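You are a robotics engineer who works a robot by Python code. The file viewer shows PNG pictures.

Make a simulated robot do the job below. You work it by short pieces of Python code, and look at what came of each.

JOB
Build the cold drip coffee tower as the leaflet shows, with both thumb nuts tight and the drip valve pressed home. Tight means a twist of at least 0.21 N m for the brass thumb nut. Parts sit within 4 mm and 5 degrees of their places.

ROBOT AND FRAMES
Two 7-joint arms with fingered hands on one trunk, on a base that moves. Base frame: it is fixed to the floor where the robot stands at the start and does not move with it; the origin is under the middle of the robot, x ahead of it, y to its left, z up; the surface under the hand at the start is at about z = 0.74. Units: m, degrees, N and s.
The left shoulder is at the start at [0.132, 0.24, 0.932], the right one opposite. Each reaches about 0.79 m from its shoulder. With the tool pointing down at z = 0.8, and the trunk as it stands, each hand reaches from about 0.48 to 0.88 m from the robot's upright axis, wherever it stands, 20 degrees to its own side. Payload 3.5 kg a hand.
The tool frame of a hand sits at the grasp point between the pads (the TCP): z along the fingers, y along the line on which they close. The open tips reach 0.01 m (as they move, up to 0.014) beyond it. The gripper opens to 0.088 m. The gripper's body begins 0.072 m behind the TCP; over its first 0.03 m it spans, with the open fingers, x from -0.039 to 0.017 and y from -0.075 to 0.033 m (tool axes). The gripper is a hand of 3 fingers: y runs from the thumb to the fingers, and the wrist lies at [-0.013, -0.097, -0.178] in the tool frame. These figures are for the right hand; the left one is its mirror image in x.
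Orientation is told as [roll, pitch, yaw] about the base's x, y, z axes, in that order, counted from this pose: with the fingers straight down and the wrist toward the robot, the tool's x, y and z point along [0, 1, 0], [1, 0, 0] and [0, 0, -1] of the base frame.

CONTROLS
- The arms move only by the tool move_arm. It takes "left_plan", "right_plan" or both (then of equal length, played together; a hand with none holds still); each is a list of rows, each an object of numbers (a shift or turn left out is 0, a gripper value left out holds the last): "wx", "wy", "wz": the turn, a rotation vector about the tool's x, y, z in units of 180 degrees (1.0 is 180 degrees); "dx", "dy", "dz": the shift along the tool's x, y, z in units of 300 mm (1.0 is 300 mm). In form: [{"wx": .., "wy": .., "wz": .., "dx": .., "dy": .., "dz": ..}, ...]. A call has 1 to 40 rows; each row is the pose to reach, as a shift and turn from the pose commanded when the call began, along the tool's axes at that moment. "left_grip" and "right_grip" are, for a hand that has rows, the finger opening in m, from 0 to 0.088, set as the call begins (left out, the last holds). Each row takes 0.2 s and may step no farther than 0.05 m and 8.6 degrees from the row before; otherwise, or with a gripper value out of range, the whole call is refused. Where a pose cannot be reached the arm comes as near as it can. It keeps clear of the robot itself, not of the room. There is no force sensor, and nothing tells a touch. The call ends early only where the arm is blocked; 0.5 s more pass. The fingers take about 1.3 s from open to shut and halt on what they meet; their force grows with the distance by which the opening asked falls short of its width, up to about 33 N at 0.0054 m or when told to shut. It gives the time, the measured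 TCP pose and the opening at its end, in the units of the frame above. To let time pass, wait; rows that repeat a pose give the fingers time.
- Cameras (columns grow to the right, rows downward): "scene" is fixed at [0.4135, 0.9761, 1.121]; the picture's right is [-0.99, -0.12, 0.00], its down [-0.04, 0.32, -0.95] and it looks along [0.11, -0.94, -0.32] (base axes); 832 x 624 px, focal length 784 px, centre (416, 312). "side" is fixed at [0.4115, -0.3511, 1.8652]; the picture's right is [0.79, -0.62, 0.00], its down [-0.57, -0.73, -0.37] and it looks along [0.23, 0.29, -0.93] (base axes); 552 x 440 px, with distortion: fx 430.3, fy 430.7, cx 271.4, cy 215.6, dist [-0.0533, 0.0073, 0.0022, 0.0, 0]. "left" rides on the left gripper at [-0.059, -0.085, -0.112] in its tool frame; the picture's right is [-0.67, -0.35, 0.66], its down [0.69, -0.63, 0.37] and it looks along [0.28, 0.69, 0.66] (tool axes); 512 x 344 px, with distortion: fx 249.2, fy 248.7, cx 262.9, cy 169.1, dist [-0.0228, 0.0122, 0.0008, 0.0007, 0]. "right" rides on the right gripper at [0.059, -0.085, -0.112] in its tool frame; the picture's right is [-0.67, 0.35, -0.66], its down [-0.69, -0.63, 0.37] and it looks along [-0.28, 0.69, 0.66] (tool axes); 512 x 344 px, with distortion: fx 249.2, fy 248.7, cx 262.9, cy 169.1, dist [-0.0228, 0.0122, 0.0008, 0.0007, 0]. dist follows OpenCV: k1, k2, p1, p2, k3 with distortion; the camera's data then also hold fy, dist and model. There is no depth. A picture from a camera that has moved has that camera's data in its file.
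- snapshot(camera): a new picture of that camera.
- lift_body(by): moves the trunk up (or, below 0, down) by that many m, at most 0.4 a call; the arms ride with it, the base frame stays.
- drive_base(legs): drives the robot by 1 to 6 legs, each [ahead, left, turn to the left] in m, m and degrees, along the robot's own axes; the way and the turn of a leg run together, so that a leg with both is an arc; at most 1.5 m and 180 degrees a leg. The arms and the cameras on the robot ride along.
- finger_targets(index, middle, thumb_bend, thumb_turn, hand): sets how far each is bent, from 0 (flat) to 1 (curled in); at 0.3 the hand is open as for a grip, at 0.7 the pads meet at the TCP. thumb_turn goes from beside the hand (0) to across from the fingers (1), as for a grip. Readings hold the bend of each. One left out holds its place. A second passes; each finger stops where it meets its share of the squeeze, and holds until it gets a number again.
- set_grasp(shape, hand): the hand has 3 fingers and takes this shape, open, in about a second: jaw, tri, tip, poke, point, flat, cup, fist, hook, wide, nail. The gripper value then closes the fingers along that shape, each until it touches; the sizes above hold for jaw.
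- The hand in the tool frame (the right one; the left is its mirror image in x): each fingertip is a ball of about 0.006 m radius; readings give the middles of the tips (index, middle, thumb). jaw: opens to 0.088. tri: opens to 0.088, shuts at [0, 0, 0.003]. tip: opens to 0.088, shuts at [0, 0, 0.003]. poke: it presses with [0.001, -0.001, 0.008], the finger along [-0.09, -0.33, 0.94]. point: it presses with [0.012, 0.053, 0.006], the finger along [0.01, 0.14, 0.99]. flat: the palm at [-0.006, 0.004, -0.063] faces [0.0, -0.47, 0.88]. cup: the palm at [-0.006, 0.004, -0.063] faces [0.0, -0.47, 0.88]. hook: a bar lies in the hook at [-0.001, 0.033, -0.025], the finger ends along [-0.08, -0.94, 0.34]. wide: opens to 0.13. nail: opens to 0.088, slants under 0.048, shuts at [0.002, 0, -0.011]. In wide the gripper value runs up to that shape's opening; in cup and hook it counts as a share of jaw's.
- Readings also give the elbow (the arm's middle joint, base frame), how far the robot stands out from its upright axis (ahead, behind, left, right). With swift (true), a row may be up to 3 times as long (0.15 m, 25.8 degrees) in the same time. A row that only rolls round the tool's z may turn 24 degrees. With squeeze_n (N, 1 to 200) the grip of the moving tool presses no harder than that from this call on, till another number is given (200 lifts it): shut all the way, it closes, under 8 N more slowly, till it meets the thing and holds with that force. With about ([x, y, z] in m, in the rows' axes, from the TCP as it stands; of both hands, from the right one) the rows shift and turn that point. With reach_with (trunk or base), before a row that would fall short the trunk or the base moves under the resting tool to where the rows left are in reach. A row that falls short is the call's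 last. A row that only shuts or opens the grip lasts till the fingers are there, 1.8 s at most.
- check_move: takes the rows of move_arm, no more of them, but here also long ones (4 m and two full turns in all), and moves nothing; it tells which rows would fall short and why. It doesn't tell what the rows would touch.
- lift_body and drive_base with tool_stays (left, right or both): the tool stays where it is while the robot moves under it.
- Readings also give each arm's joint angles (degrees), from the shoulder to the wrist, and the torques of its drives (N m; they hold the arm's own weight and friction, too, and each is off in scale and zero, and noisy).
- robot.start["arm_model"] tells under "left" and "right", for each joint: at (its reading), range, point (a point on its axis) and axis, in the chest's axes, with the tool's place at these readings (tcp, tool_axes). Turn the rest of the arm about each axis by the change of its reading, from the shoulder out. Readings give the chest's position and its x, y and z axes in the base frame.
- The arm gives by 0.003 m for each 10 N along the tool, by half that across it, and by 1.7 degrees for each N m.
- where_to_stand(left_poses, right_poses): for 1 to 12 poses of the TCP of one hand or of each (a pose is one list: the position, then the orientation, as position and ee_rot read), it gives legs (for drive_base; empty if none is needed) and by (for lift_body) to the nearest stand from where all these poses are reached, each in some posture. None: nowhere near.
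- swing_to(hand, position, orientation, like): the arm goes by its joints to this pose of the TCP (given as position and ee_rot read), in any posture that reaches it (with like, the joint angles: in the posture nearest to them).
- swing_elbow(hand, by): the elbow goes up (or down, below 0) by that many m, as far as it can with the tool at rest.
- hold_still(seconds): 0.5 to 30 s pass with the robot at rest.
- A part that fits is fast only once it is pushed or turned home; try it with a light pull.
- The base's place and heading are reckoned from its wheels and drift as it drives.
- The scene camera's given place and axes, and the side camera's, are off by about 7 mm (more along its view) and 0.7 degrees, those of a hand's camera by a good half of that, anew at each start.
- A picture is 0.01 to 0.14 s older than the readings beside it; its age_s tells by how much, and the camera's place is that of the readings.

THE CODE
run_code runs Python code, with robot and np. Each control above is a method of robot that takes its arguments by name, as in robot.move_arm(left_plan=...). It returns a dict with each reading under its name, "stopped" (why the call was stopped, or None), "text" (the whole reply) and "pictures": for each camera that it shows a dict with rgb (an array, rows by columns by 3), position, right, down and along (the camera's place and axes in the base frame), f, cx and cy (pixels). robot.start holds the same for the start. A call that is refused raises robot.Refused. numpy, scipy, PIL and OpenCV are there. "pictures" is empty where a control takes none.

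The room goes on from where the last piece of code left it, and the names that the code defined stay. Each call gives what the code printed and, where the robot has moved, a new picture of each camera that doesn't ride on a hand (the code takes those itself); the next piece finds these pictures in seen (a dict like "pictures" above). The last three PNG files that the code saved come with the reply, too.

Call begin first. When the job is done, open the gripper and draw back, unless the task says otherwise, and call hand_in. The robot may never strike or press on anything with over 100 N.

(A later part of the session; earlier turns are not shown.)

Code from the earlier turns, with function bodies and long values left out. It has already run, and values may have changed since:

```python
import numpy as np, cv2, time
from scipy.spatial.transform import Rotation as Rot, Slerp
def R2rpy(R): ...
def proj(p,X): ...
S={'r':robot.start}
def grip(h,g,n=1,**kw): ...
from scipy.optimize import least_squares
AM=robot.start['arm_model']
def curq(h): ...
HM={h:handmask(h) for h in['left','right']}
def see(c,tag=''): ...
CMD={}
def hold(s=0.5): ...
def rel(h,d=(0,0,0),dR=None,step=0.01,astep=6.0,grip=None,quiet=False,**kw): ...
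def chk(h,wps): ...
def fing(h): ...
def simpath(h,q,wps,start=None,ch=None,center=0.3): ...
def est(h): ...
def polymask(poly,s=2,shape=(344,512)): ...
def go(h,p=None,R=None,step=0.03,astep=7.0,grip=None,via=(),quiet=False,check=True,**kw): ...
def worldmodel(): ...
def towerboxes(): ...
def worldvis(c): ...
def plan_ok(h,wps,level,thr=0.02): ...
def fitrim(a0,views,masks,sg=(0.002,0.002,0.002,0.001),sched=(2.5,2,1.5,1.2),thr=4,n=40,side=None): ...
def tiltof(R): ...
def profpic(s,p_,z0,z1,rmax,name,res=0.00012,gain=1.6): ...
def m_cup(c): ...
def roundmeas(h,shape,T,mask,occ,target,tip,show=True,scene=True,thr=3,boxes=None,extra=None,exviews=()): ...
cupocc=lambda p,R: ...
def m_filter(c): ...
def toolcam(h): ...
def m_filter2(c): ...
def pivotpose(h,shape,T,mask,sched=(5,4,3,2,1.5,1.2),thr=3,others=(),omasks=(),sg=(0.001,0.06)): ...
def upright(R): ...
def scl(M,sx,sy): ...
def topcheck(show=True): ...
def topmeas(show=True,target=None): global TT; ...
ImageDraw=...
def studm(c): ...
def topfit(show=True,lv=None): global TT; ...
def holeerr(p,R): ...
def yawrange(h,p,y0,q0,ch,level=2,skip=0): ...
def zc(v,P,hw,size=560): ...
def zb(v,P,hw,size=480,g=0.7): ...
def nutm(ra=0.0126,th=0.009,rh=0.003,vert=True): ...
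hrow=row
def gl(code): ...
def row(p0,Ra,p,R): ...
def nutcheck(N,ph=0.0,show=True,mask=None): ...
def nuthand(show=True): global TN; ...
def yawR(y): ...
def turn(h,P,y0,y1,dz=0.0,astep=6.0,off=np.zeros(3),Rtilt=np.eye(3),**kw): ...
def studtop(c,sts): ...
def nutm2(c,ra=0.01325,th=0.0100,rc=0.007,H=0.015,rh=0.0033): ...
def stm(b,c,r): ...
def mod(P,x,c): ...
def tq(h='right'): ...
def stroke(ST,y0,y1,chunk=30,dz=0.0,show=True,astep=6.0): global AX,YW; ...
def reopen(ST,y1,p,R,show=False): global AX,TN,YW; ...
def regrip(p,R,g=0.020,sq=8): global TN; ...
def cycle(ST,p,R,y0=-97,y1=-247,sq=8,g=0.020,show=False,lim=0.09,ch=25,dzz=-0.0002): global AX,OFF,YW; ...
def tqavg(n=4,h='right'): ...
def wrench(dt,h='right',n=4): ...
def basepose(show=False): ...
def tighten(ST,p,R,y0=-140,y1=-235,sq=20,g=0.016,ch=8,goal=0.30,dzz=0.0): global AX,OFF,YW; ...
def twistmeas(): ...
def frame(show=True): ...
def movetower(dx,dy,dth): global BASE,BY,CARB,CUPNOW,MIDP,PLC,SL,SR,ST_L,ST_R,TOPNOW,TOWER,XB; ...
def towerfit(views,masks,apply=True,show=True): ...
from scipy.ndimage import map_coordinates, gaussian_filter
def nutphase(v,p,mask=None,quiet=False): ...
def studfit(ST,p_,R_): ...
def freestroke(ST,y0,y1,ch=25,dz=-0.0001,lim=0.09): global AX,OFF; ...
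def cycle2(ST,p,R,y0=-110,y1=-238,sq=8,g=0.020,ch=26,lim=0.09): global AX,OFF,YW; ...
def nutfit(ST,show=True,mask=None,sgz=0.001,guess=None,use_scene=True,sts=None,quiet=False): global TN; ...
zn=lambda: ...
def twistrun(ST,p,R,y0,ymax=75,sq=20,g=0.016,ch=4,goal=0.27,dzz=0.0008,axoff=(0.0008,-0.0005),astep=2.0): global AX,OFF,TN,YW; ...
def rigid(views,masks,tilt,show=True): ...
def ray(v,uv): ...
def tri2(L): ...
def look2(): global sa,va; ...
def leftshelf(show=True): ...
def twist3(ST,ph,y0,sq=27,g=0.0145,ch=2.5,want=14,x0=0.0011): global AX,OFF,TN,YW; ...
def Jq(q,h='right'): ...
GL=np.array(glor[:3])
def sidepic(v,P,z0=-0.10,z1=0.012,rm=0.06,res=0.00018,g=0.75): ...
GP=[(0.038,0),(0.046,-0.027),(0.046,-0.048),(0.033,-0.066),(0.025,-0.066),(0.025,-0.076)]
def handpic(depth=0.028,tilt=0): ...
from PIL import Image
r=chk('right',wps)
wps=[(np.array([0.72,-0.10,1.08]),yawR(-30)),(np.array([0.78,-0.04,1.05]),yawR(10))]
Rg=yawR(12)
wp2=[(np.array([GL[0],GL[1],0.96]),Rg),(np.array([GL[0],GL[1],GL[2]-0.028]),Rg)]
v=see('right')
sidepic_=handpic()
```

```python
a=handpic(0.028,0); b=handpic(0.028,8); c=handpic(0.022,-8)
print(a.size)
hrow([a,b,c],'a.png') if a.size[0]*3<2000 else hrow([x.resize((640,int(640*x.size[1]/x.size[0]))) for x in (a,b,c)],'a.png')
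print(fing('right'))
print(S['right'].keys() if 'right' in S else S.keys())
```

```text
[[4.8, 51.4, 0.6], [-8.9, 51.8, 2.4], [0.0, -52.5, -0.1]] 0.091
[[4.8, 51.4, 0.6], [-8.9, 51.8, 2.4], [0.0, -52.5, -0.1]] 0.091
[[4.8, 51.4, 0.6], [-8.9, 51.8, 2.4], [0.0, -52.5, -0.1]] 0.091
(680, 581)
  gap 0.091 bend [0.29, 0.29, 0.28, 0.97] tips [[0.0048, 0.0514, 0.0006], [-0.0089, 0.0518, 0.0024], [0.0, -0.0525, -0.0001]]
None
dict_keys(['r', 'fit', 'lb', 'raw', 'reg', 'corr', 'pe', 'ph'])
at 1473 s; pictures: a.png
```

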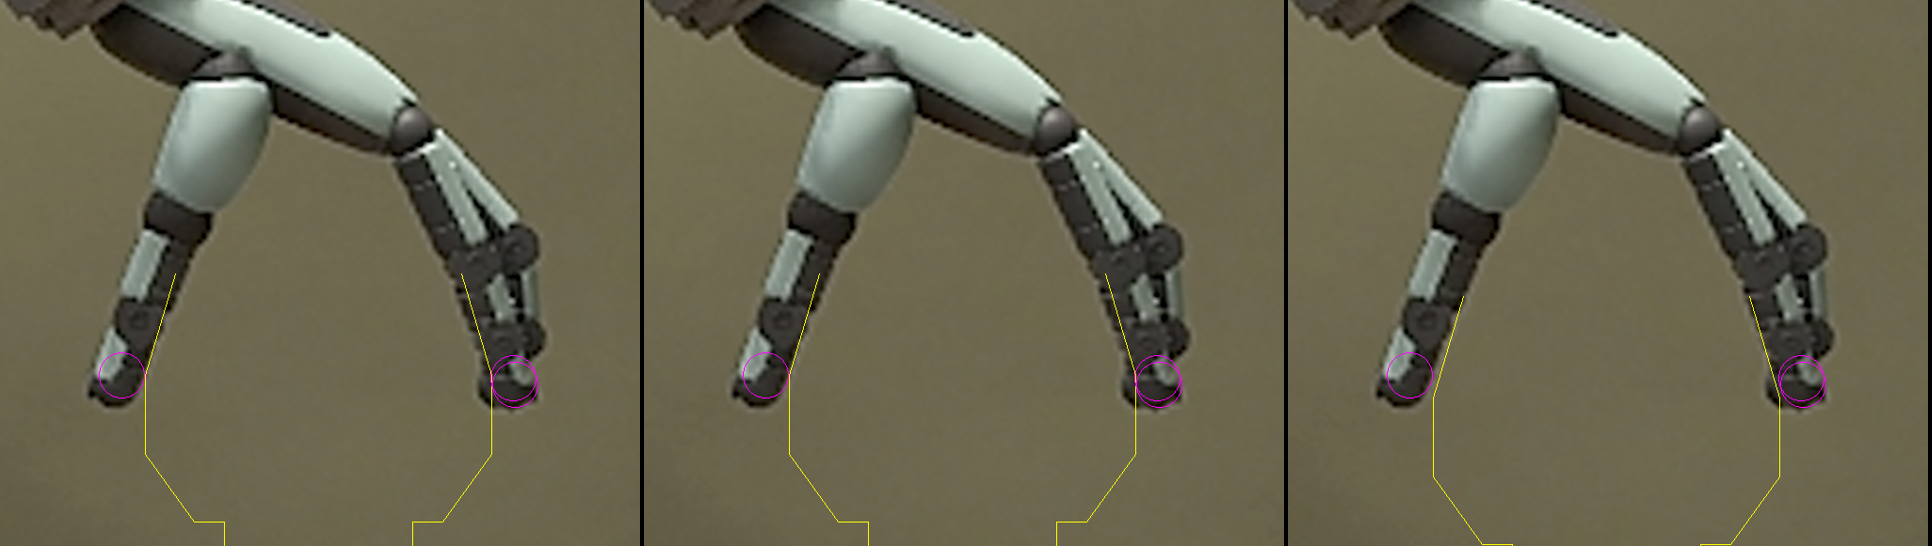

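```python
grip('right',0.112,n=3,squeeze_n=8)
Rg=yawR(14)
va=est('right')[2]
go('right',np.array([GL[0]-0.03,GL[1]-0.01,0.96]),Rg); hold(0.5)
vb_=est('right')[2]
go('right',np.array([GL[0],GL[1],0.90]),Rg,step=0.015); hold(0.5)
pe,Re,vc=est('right')
print(pe,R2rpy(Re)); fing('right')
def drawglobe(v,c,Rr=np.eye(3),hw=0.075,size=640,prof=None):
    prof=prof or GP
    uv=proj(v,np.array([c+Rr@np.array([0,0,-0.03])]))[0]
    dist=np.linalg.norm(np.array(v['position'])-c)
    px=hw*v['f']/dist
    x0,y0=uv[0]-px,uv[1]-px; s=size/(2*px)
    im=Image.fromarray(v['rgb']).transform((size,size),Image.AFFINE,(1/s,0,x0+0.5,0,1/s,y0+0.5),Image.BICUBIC)
    im=Image.fromarray((255*(np.array(im)/255.)**0.75).astype(np.uint8))
    d=ImageDraw.Draw(im)
    for r_,z_ in prof[:4]:
        a=np.linspace(0,2*np.pi,48,endpoint=False)
        X=c+(Rr@np.stack([r_*np.cos(a),r_*np.sin(a),0*a+z_])).T
        for q in proj(v,X):
            x,y=(q[0]-x0)*s,(q[1]-y0)*s
            d.ellipse([x-1,y-1,x+1,y+1],fill=(255,255,0) if z_==0 else (255,0,255) if z_>-0.03 else (0,255,255))
    return im
hrow([drawglobe(x,GL) for x in (va,vb_,vc)],'a.png')
Image.fromarray(vc['rgb']).resize((1024,688),Image.LANCZOS).save('s3.png')
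```

```text
[0.8485 0.0011 0.9006] [ 0.3277  0.0065 13.9718]
  gap 0.1115 bend [0.21, 0.22, 0.0, 1.0] tips [[0.0055, 0.0622, -0.0057], [-0.0093, 0.0617, -0.0042], [-0.0001, -0.0619, -0.0062]]
at 1479 s; pictures: scene, side, a.png, s3.png
```

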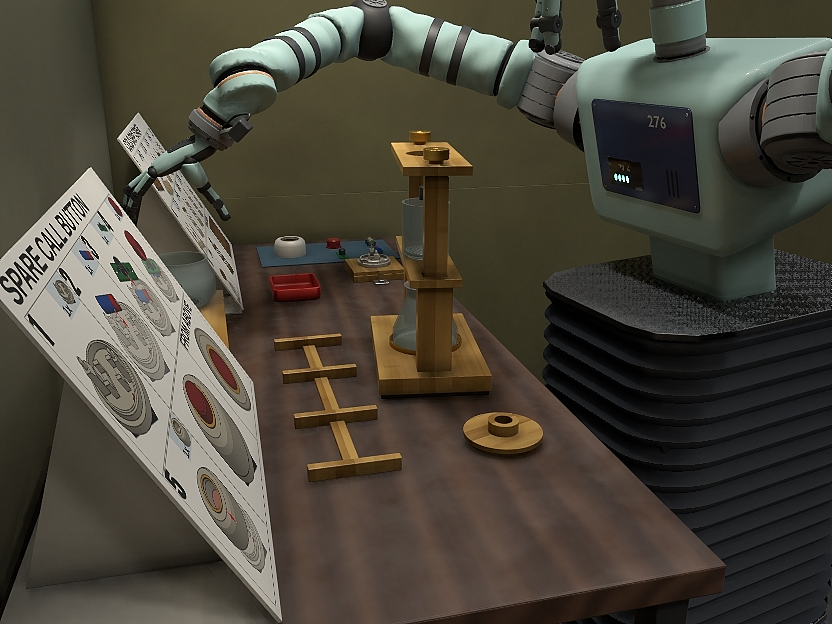

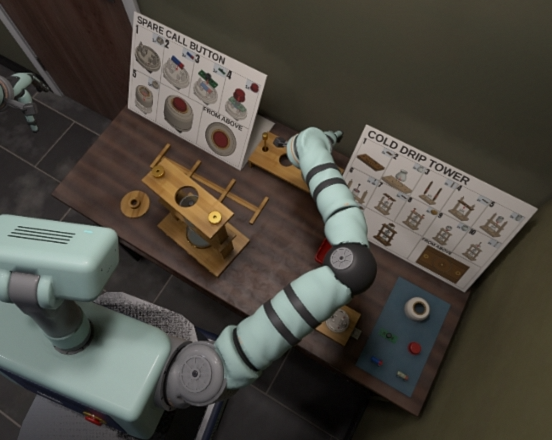

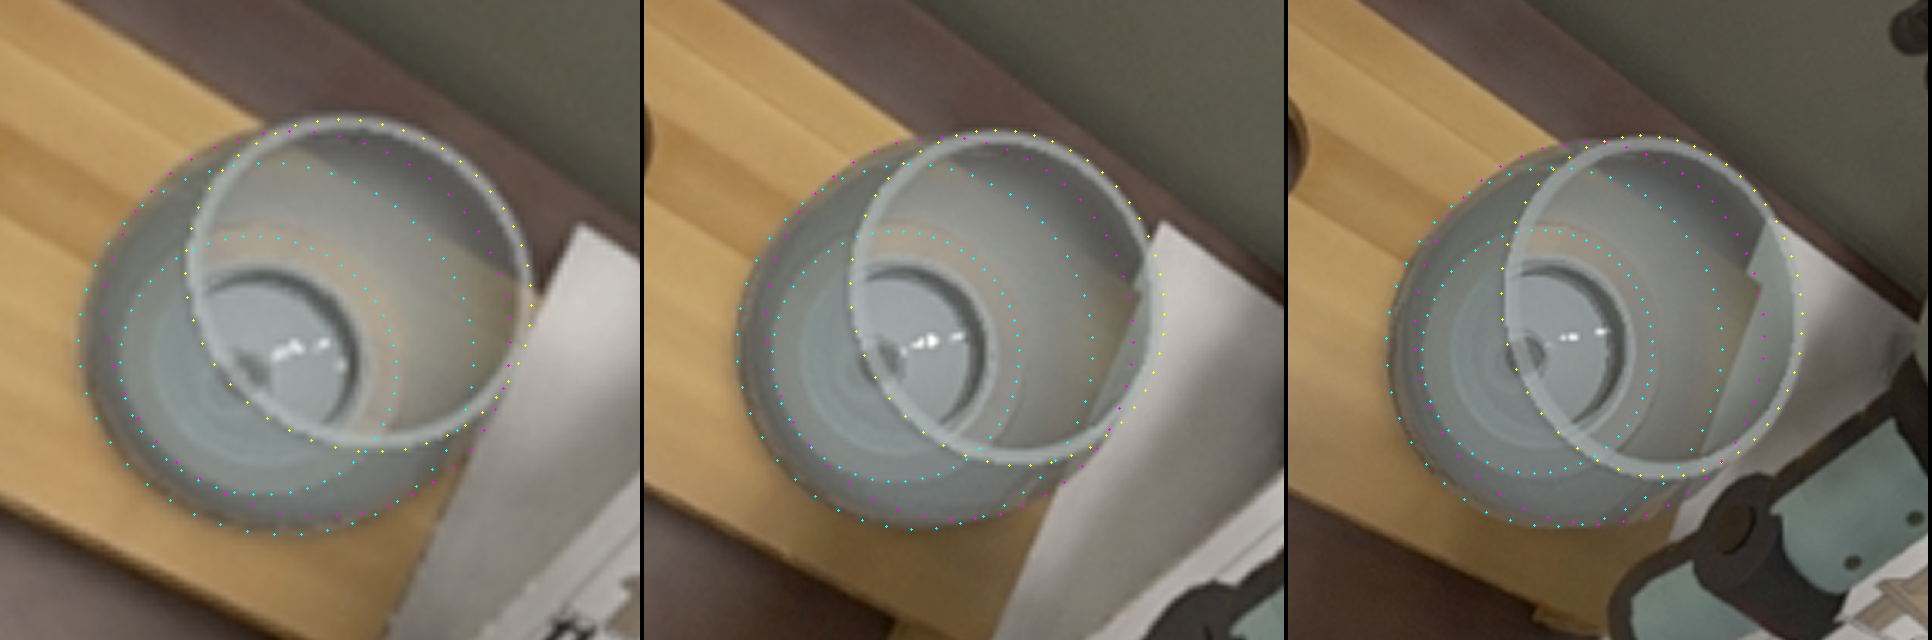

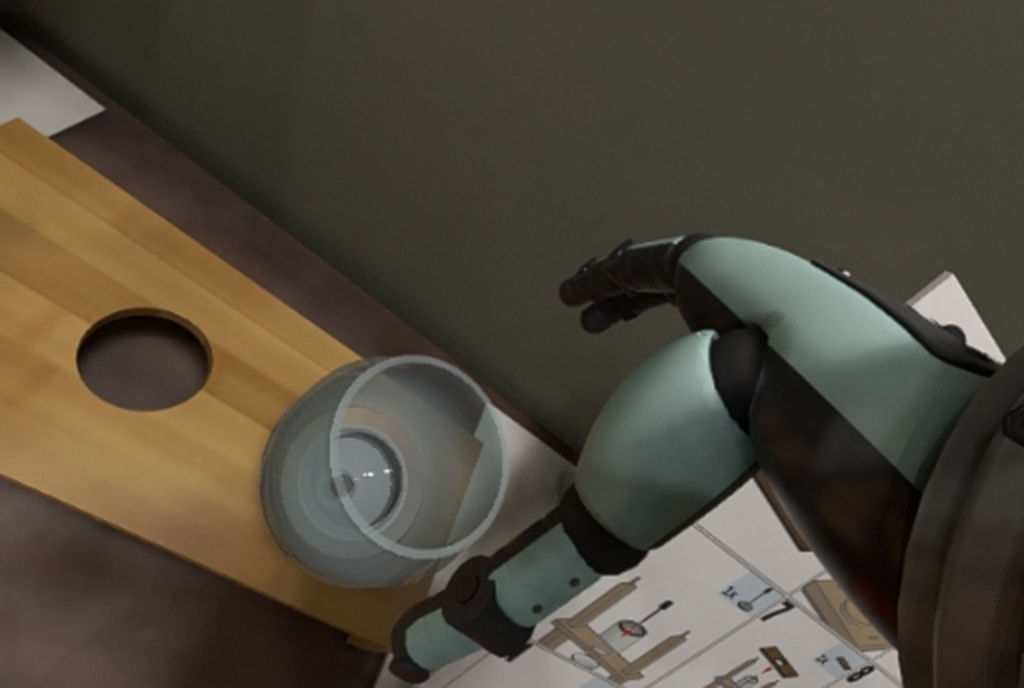

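```python
MW=polymask([(385,688),(385,610),(440,555),(555,495),(570,430),(620,345),(575,335),(552,295),(575,255),(700,225),(800,240),(1024,300),(1024,688)])
print(MW.shape,MW.dtype,MW.mean(),HM['right'].mean())
out=fitrim(np.array([*GL,0.038]),[va,vb_,vc],[MW,MW,MW])
print(out)
```

```text
(344, 512) bool 0.3242584938226744 0.25852788880813954
n 106 med|r| 0.082 inl 0.95
[0.8511 0.0032 0.8497 0.0379] [0.8  0.37 1.29 0.25]
[0.8511 0.0032 0.8497 0.0379]
at 1479 s; pictures: none, as the robot has not moved
```

```python
GL=np.array([0.8511,0.0032,0.8497])
GPT=GL+Rg@np.array([0.001,-0.0025,0.030])   # TCP target
def servo(h,p,R,n=2,step=0.006,tol=0.0006,mask=(1,1,1)):
    for i in range(n):
        hold(0.5)
        pe,Re,v=est(h)
        e=(p-pe)*np.array(mask); dr=Rot.from_matrix(R@Re.T).as_rotvec()
        if np.linalg.norm(e)<tol and np.linalg.norm(dr)<0.008: break
        c=CMD[h]
        go(h,c[0]+e,Rot.from_rotvec(dr*0.8).as_matrix()@c[1],step=step,quiet=True,check=False)
    hold(0.5); pe,Re,v=est(h)
    print('servo err mm',np.round((pe-p)*1e3,1),'deg',np.round(np.degrees(Rot.from_matrix(Re@R.T).as_rotvec()),2))
    return pe,Re,v
pe,Re,v1=servo('right',GPT+[0,0,0.05],Rg)
rel('right',(0,0,-0.03),step=0.008)
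pe,Re,v2=servo('right',GPT+[0,0,0.02],Rg,n=1)
s=see('scene')
hrow([drawglobe(v1,GL,hw=0.09),drawglobe(v2,GL,hw=0.09),drawglobe(s,GL,hw=0.09)],'a.png')
```

```text
servo err mm [ 0.9 -1.2 -0.4] deg [-0.22  0.02 -0.07]
servo err mm [ 1.  -0.   1.2] deg [0.18 0.15 0.49]
at 1485 s; pictures: scene, side, a.png
```

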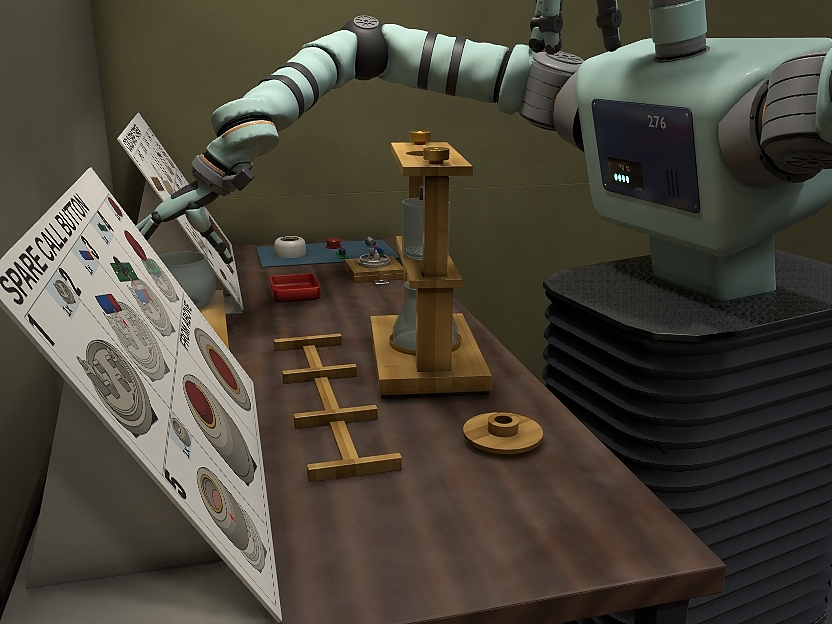

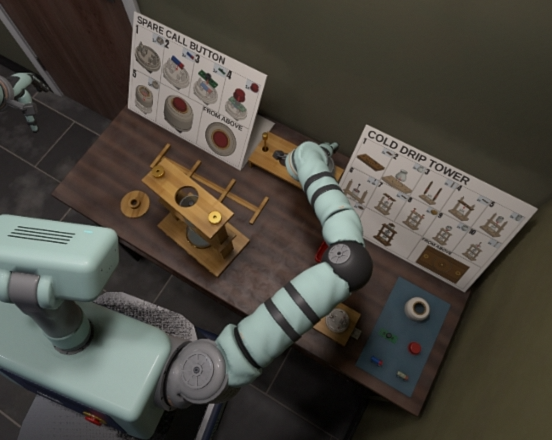

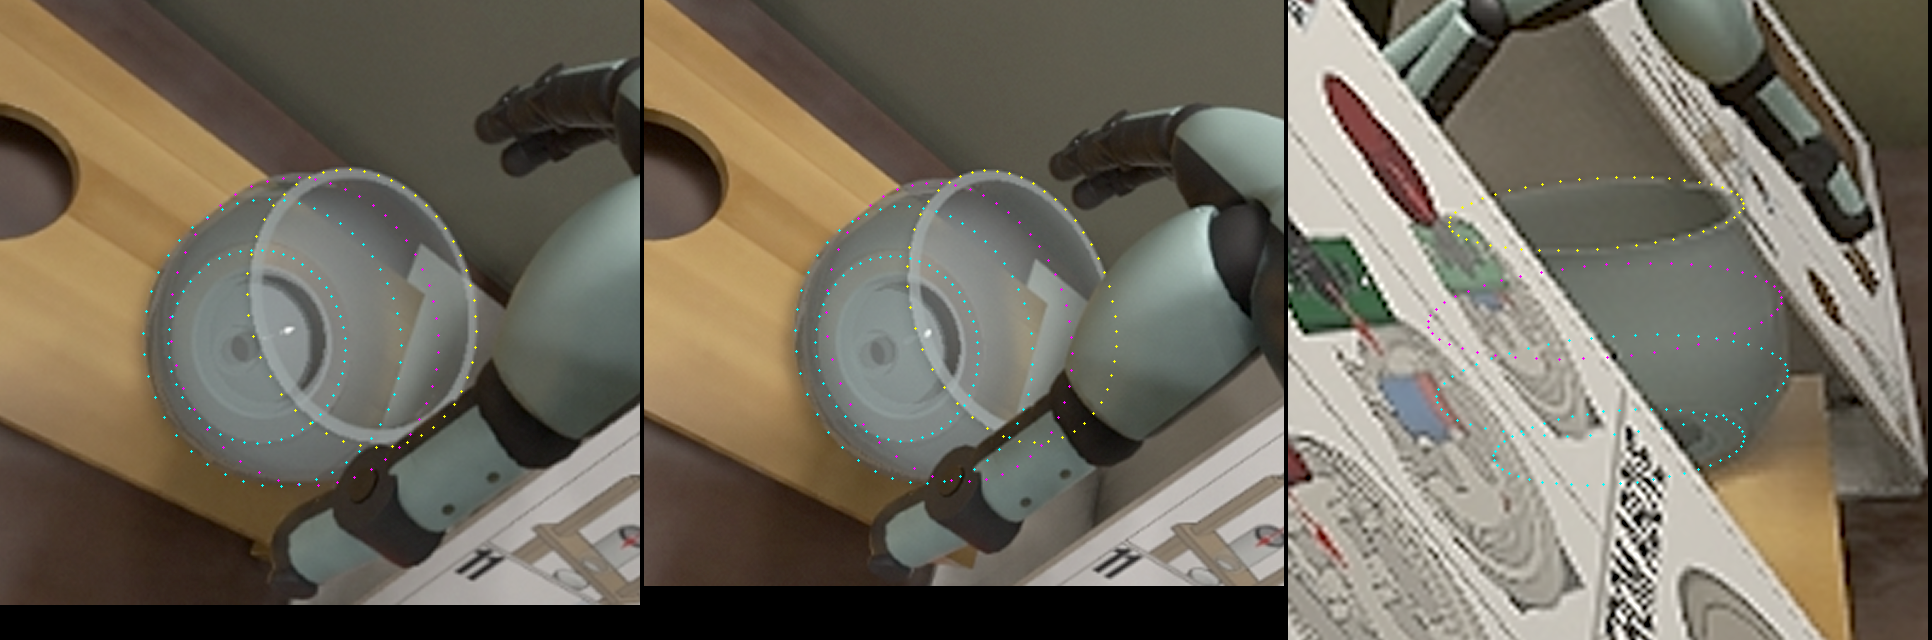

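```python
rel('right',(-0.0005,0,-0.022),step=0.006)
hold(0.5); pe,Re,v1=est('right'); print((pe-GPT)*1e3); s1=see('scene')
grip('right',0.102,n=3,squeeze_n=8); fing('right'); hold(0.5); v2=est('right')[2]; s2=see('scene')
grip('right',0.090,n=5,squeeze_n=8); hold(0.5); fing('right'); pe,Re,v3=est('right'); s3=see('scene')
print((pe-GPT)*1e3)
hrow([drawglobe(x,GL,hw=0.085) for x in (v1,v2,v3)],'a.png')
hrow([drawglobe(x,GL,hw=0.085) for x in (s1,s2,s3)],'b.png')
```

```text
[ 0.3115 -1.1435 -1.8266]
  gap 0.1029 bend [0.27, 0.26, 0.07, 0.98] tips [[0.005, 0.0563, -0.0018], [-0.0086, 0.0572, -0.0001], [0.0002, -0.0571, -0.0019]]
  gap 0.0908 bend [0.28, 0.29, 0.26, 0.97] tips [[0.0058, 0.0533, -0.0008], [-0.0085, 0.0509, 0.0029], [-0.0003, -0.0497, 0.0002]]
[ 0.0262  0.4053 -0.4149]
at 1491 s; pictures: scene, side, a.png, b.png
```

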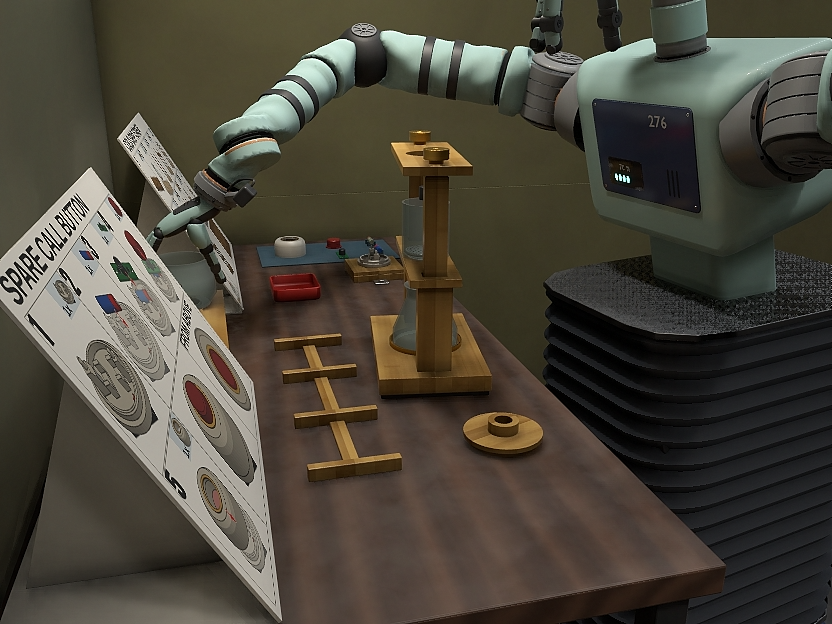

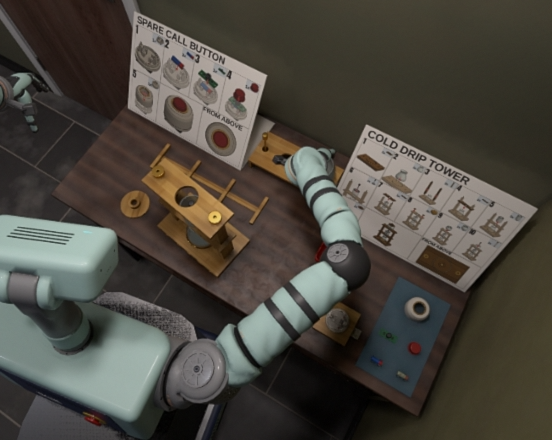

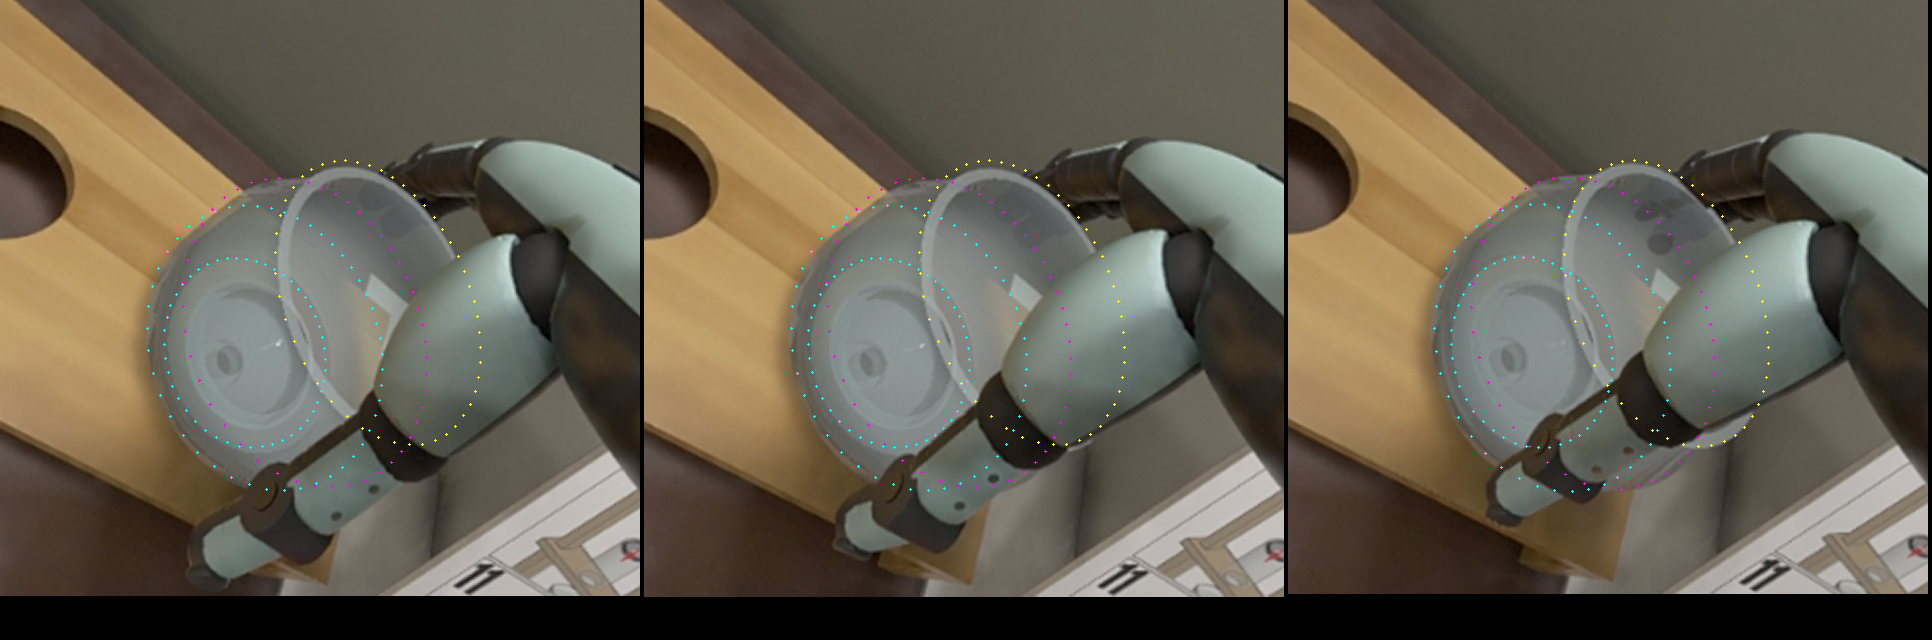

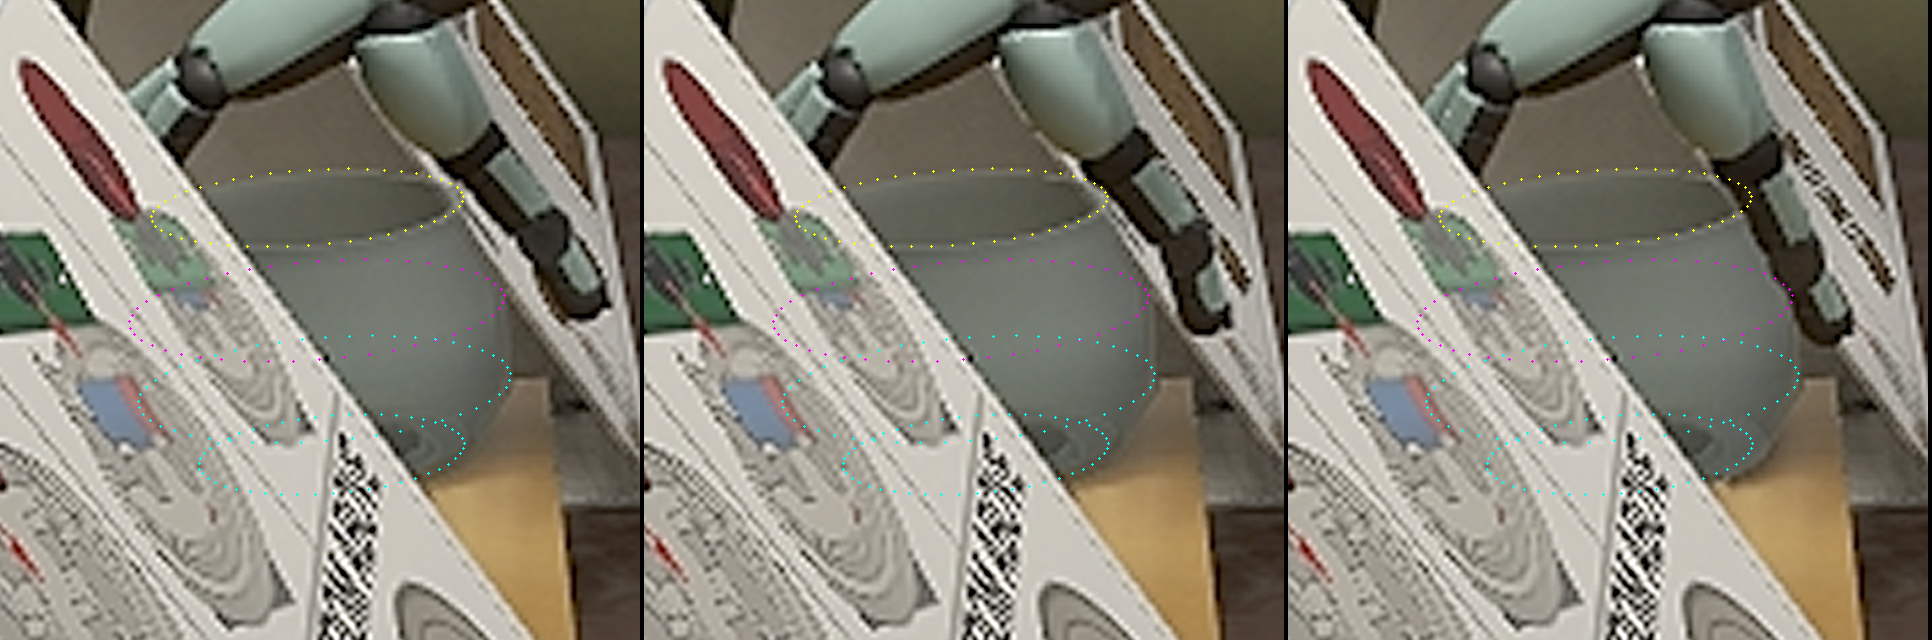

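```python
grip('right',0.0865,n=5,squeeze_n=8); hold(0.5); fing('right'); pe,Re,v1=est('right'); s1=see('scene'); tA=tqavg()
print((pe-GPT)*1e3)
TG0=(Re.T@(GL-pe),Re.T@np.eye(3)); print(TG0[0]*1e3)
rel('right',(0,0,0.002),step=0.002); rel('right',(0,0,0.003),step=0.002); hold(0.8); fing('right')
pe,Re,v2=est('right'); s2=see('scene'); print((pe-GPT)*1e3)
def gpose(pe,Re,T): return pe+Re@T[0],Re@T[1]
c,Rr=gpose(pe,Re,TG0)
hrow([drawglobe(v1,GL,hw=0.075),drawglobe(v2,c,Rr,hw=0.075),drawglobe(v2,GL,hw=0.075)],'a.png')
hrow([drawglobe(s1,GL,hw=0.075),drawglobe(s2,c,Rr,hw=0.075),drawglobe(s2,GL,hw=0.075)],'b.png')
```

```text
gap 0.0917 bend [0.29, 0.29, 0.33, 0.97] tips [[0.0049, 0.0534, -0.0003], [-0.009, 0.051, 0.0021], [-0.0003, -0.0497, 0.0002]]
[-0.3034  0.5987 -0.4728]
[ -1.5898   2.6694 -30.4745]
  gap 0.0917 bend [0.3, 0.3, 0.34, 0.97] tips [[0.0055, 0.0521, 0.0002], [-0.0092, 0.0511, 0.0033], [0.0003, -0.0491, 0.0023]]
[-0.7176  1.2605  1.9291]
at 1497 s; pictures: scene, side, a.png, b.png
```

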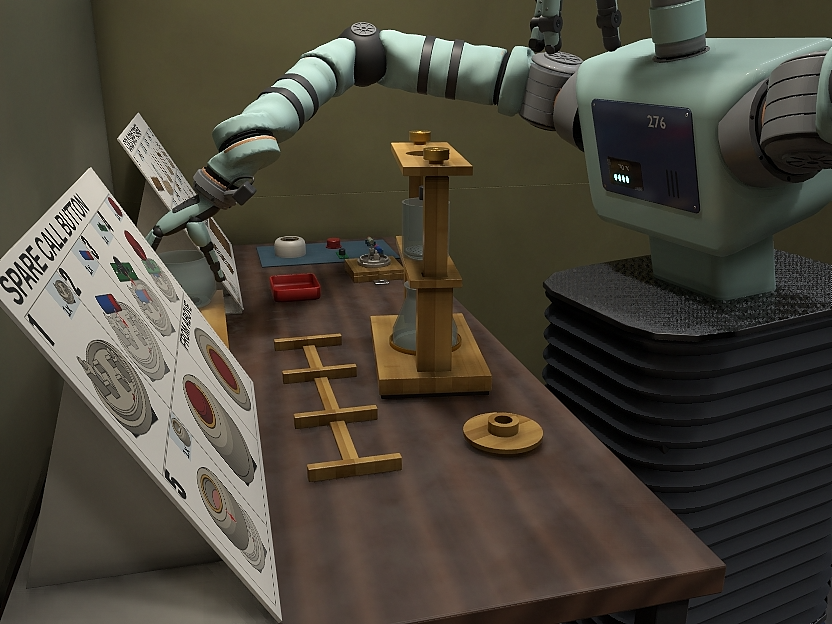

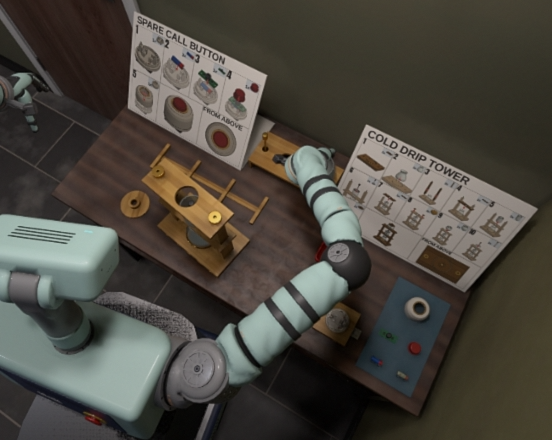

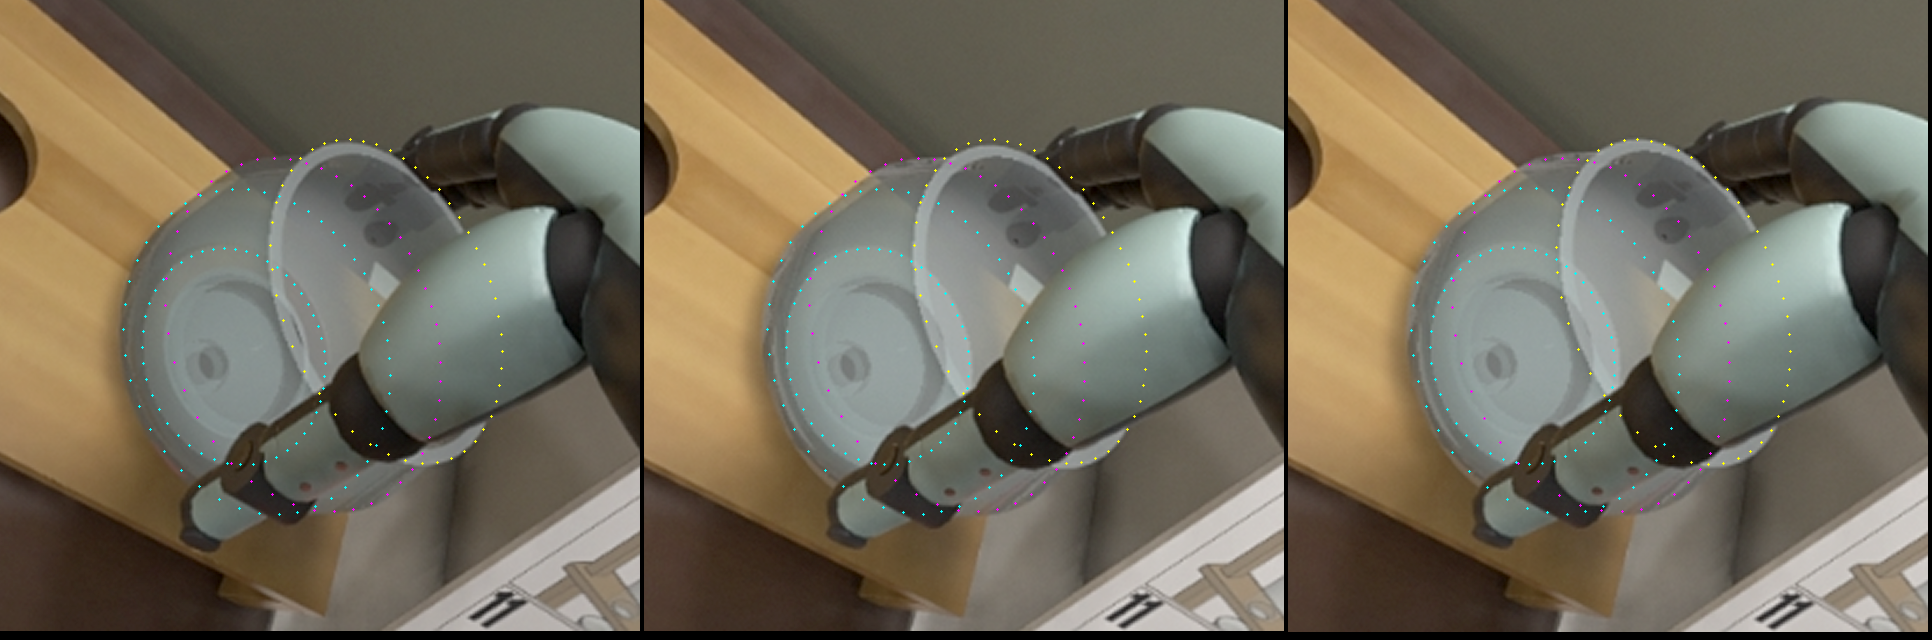

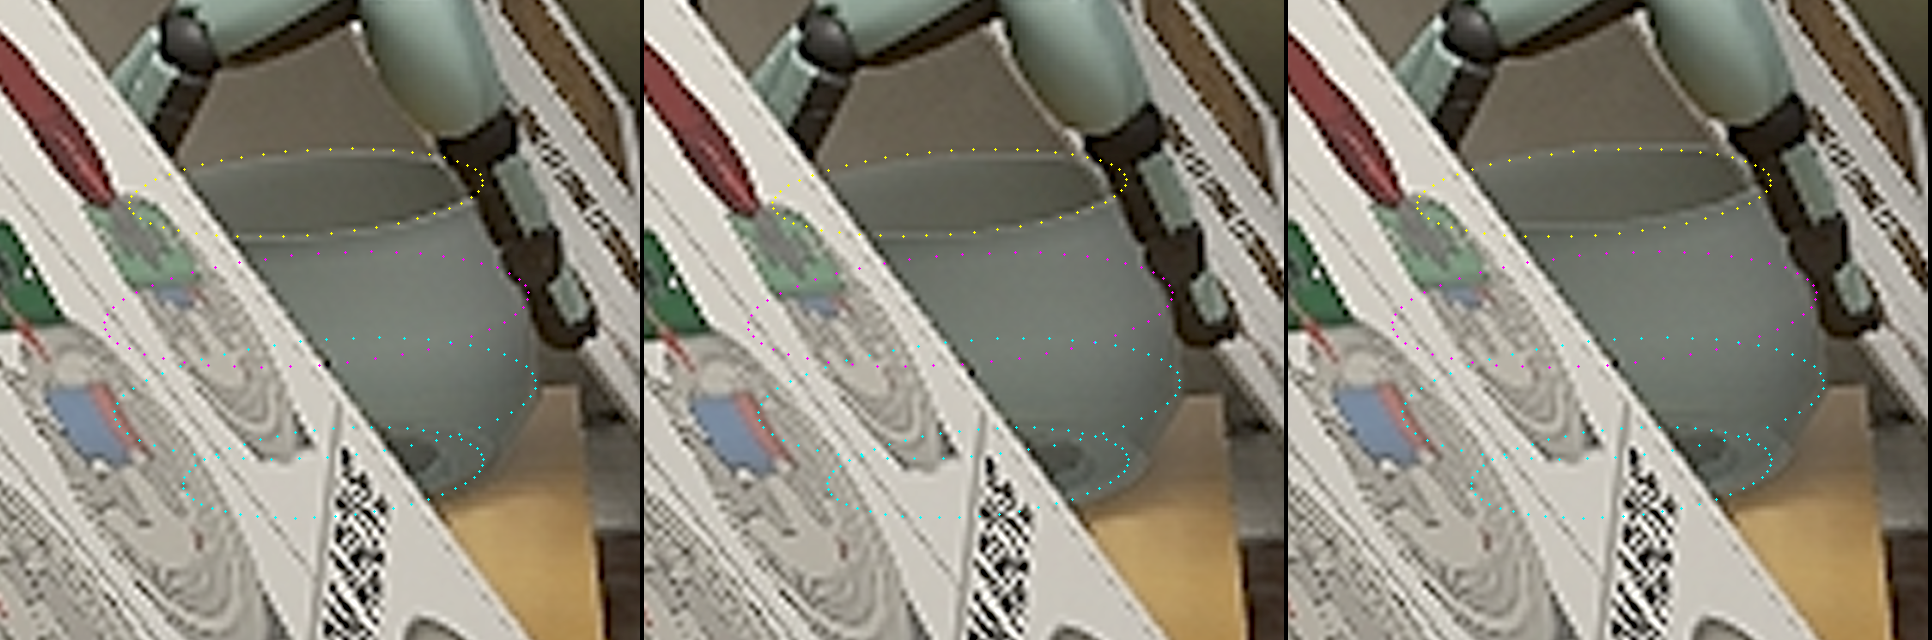

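```python
rel('right',(0.0005,-0.001,0.005),step=0.002); hold(0.8); fing('right')
pe,Re,v1=est('right'); s1=see('scene'); print((pe-GPT)*1e3); c1,Rr1=gpose(pe,Re,TG0)
hold(6); fing('right')
pe,Re,v2=est('right'); s2=see('scene'); print((pe-GPT)*1e3); c2_,Rr2=gpose(pe,Re,TG0)
hrow([drawglobe(v1,c1,Rr1),drawglobe(v2,c2_,Rr2),drawglobe(s2,c2_,Rr2)],'a.png')
def diffim(a,b,box,sc=4):
    A=a['rgb'][box[1]:box[3],box[0]:box[2]].astype(float).mean(2);B=b['rgb'][box[1]:box[3],box[0]:box[2]].astype(float).mean(2)
    D=np.clip(128+4*(gaussian_filter(B,0.6)-gaussian_filter(A,0.6)),0,255).astype(np.uint8)
    return Image.fromarray(D).resize((D.shape[1]*sc,D.shape[0]*sc),Image.BICUBIC).convert('RGB')
hrow([diffim(v1,v2,(150,100,360,320),3),diffim(s1,s2,(130,220,250,330),6)],'b.png')
```

```text
gap 0.0917 bend [0.3, 0.3, 0.34, 0.97] tips [[0.0055, 0.0521, 0.0002], [-0.0092, 0.0511, 0.0033], [0.0003, -0.0491, 0.0023]]
[ 0.2698 -0.1033  7.5901]
  gap 0.0901 bend [0.28, 0.3, 0.3, 0.97] tips [[0.0043, 0.0533, 0.0005], [-0.0086, 0.05, 0.003], [0.0007, -0.0496, 0.0021]]
[ 0.2834 -0.1321  7.5245]
at 1504 s; pictures: scene, side, a.png, b.png
```

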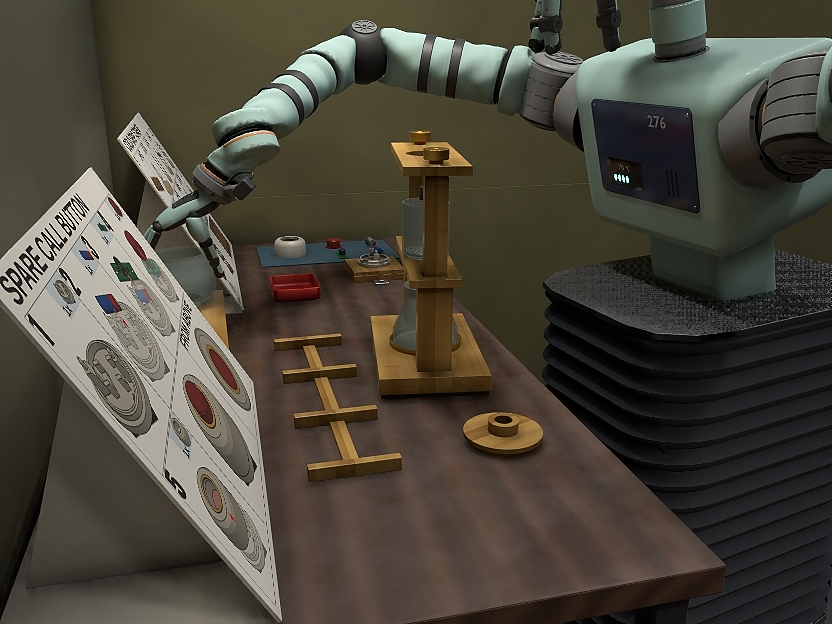

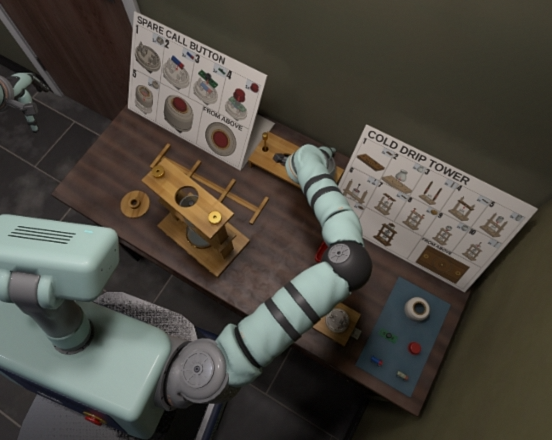

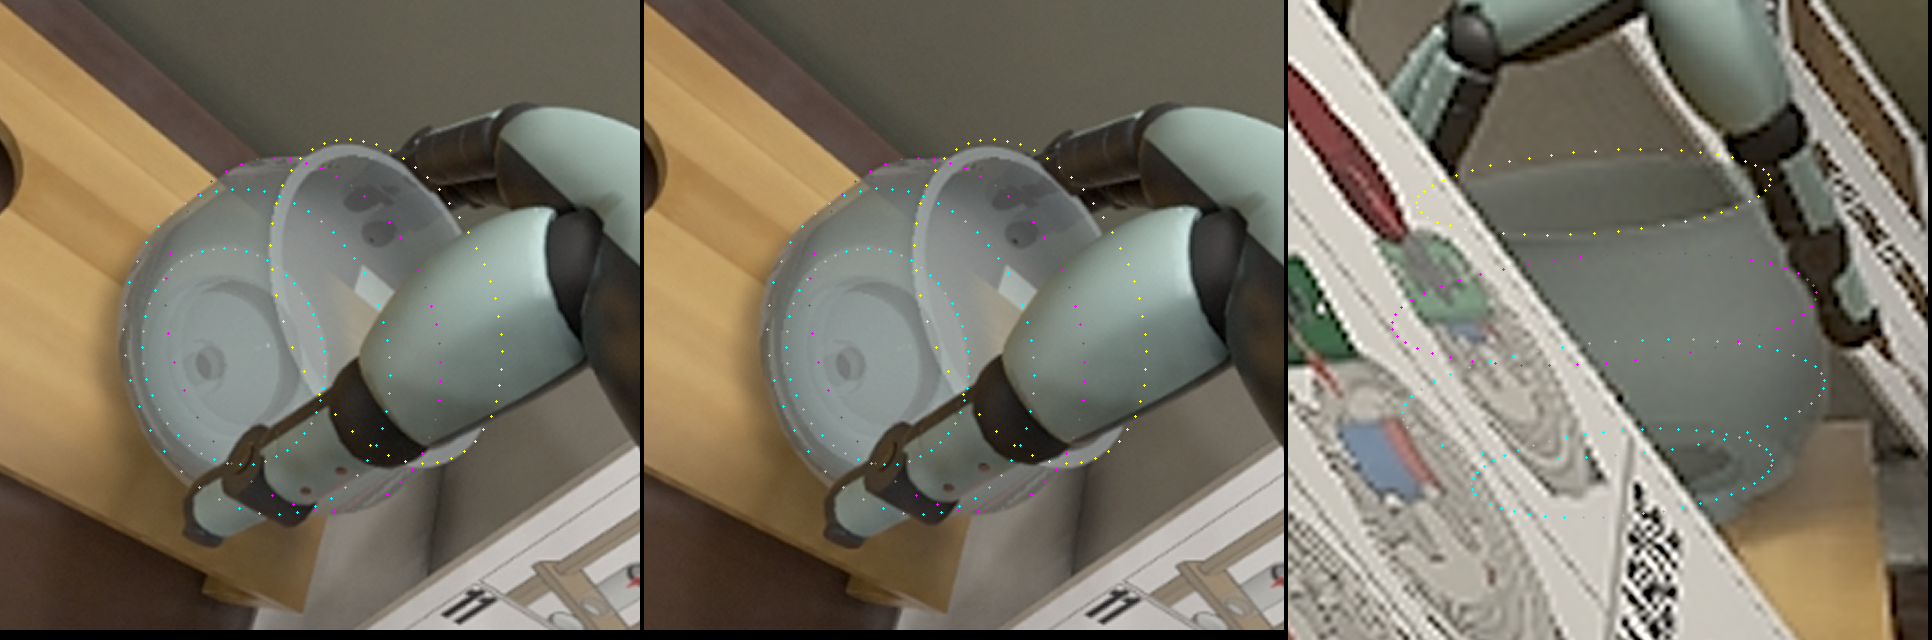

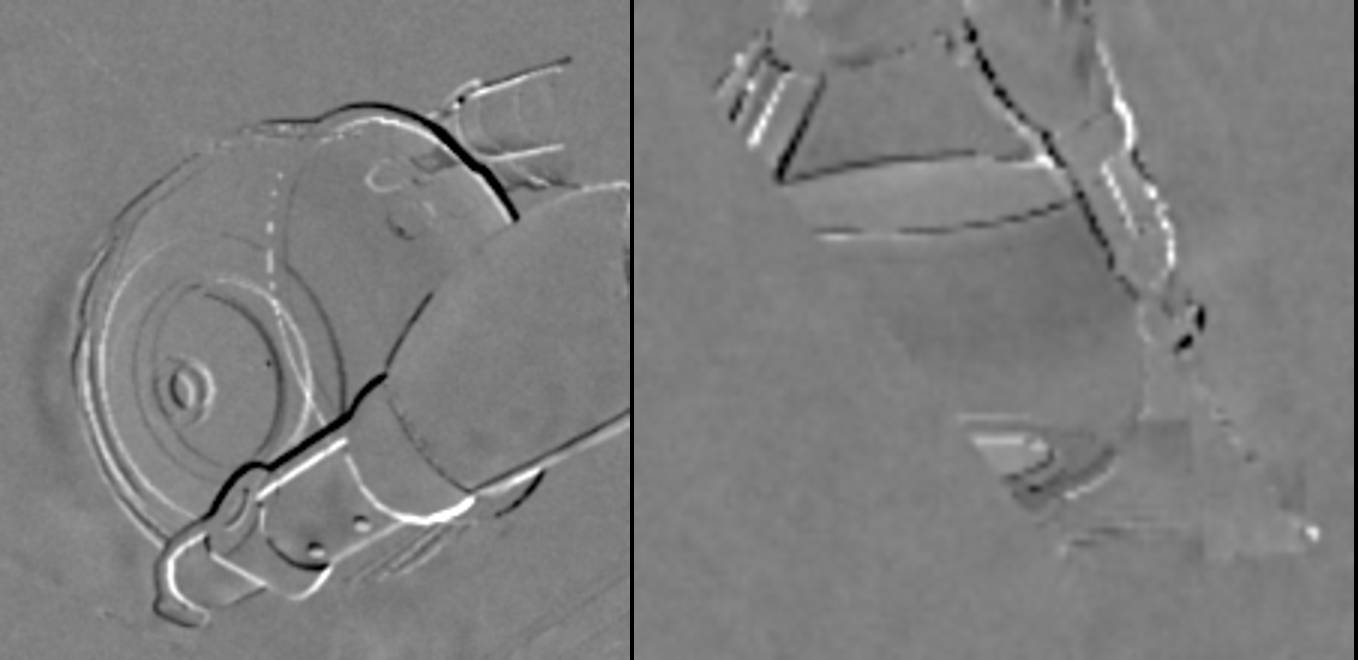

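```python
def patchshift(a,b,box):
    A=a['rgb'].astype(np.float32).mean(2);B=b['rgb'].astype(np.float32).mean(2)
    A=gaussian_filter(A,0.7);B=gaussian_filter(B,0.7)
    yy,xx=np.mgrid[box[1]:box[3],box[0]:box[2]]
    Ap=A[yy,xx]
    def f(p): 
        Bp=map_coordinates(B,[yy+p[1],xx+p[0]],order=3,prefilter=False); Aq=map_coordinates(A,[yy,xx],order=3,prefilter=False)
        return ((Bp-Bp.mean())-(Aq-Aq.mean())).ravel()
    return np.round(least_squares(f,[0.01,0.01],diff_step=None,x_scale=1,method='lm').x,2)
ref=v2
for i in range(5):
    hold(4); pe,Re,v=est('right'); s=see('scene')
    print('outlet',patchshift(ref,v,(200,215,226,243)),'rimtop',patchshift(ref,v,(262,130,310,160)),'rimleft',patchshift(ref,v,(232,160,252,200)),'scene',patchshift(s2,s,(178,243,200,265)),end=' '); fing('right')
hrow([diffim(ref,v,(150,100,360,320),3),diffim(s2,s,(130,220,250,330),6)],'b.png')
```

```text
outlet [-0.03 -0.04] rimtop [0.22 0.12] rimleft [0.4  0.02] scene [0.1  0.02]   gap 0.09 bend [0.29, 0.3, 0.34, 0.97] tips [[0.0044, 0.0527, 0.0009], [-0.0086, 0.05, 0.003], [0.0003, -0.0482, 0.0021]]
outlet [-0.05 -0.02] rimtop [0.19 0.14] rimleft [0.38 0.12] scene [0.1  0.01]   gap 0.09 bend [0.29, 0.3, 0.34, 0.97] tips [[0.0044, 0.0527, 0.0009], [-0.0086, 0.05, 0.003], [0.0003, -0.0482, 0.0021]]
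outlet [ 1.25 -0.66] rimtop [ 1.89 -0.86] rimleft [ 0.76 -0.87] scene [ 0.03 -0.12]   gap 0.0921 bend [0.3, 0.29, 0.34, 0.97] tips [[0.0042, 0.0519, -0.0001], [-0.0088, 0.0509, 0.0033], [0.0003, -0.0482, 0.0021]]
outlet [ 0.22 -0.44] rimtop [0.72 0.28] rimleft [ 0.6  -0.16] scene [-0.08  0.09]   gap 0.0903 bend [0.28, 0.3, 0.31, 0.97] tips [[0.0035, 0.0532, -0.0001], [-0.0097, 0.0498, 0.0015], [0.0004, -0.049, 0.0014]]
outlet [-2.98  0.37] rimtop [-2.37  4.37] rimleft [-1.6   2.75] scene [0.82 1.98]   gap 0.0861 bend [0.27, 0.3, 0.32, 0.97] tips [[0.0046, 0.0526, 0.0002], [-0.009, 0.0499, 0.0038], [0.0003, -0.0504, 0.0017]]
at 1524 s; pictures: scene, side, b.png
```

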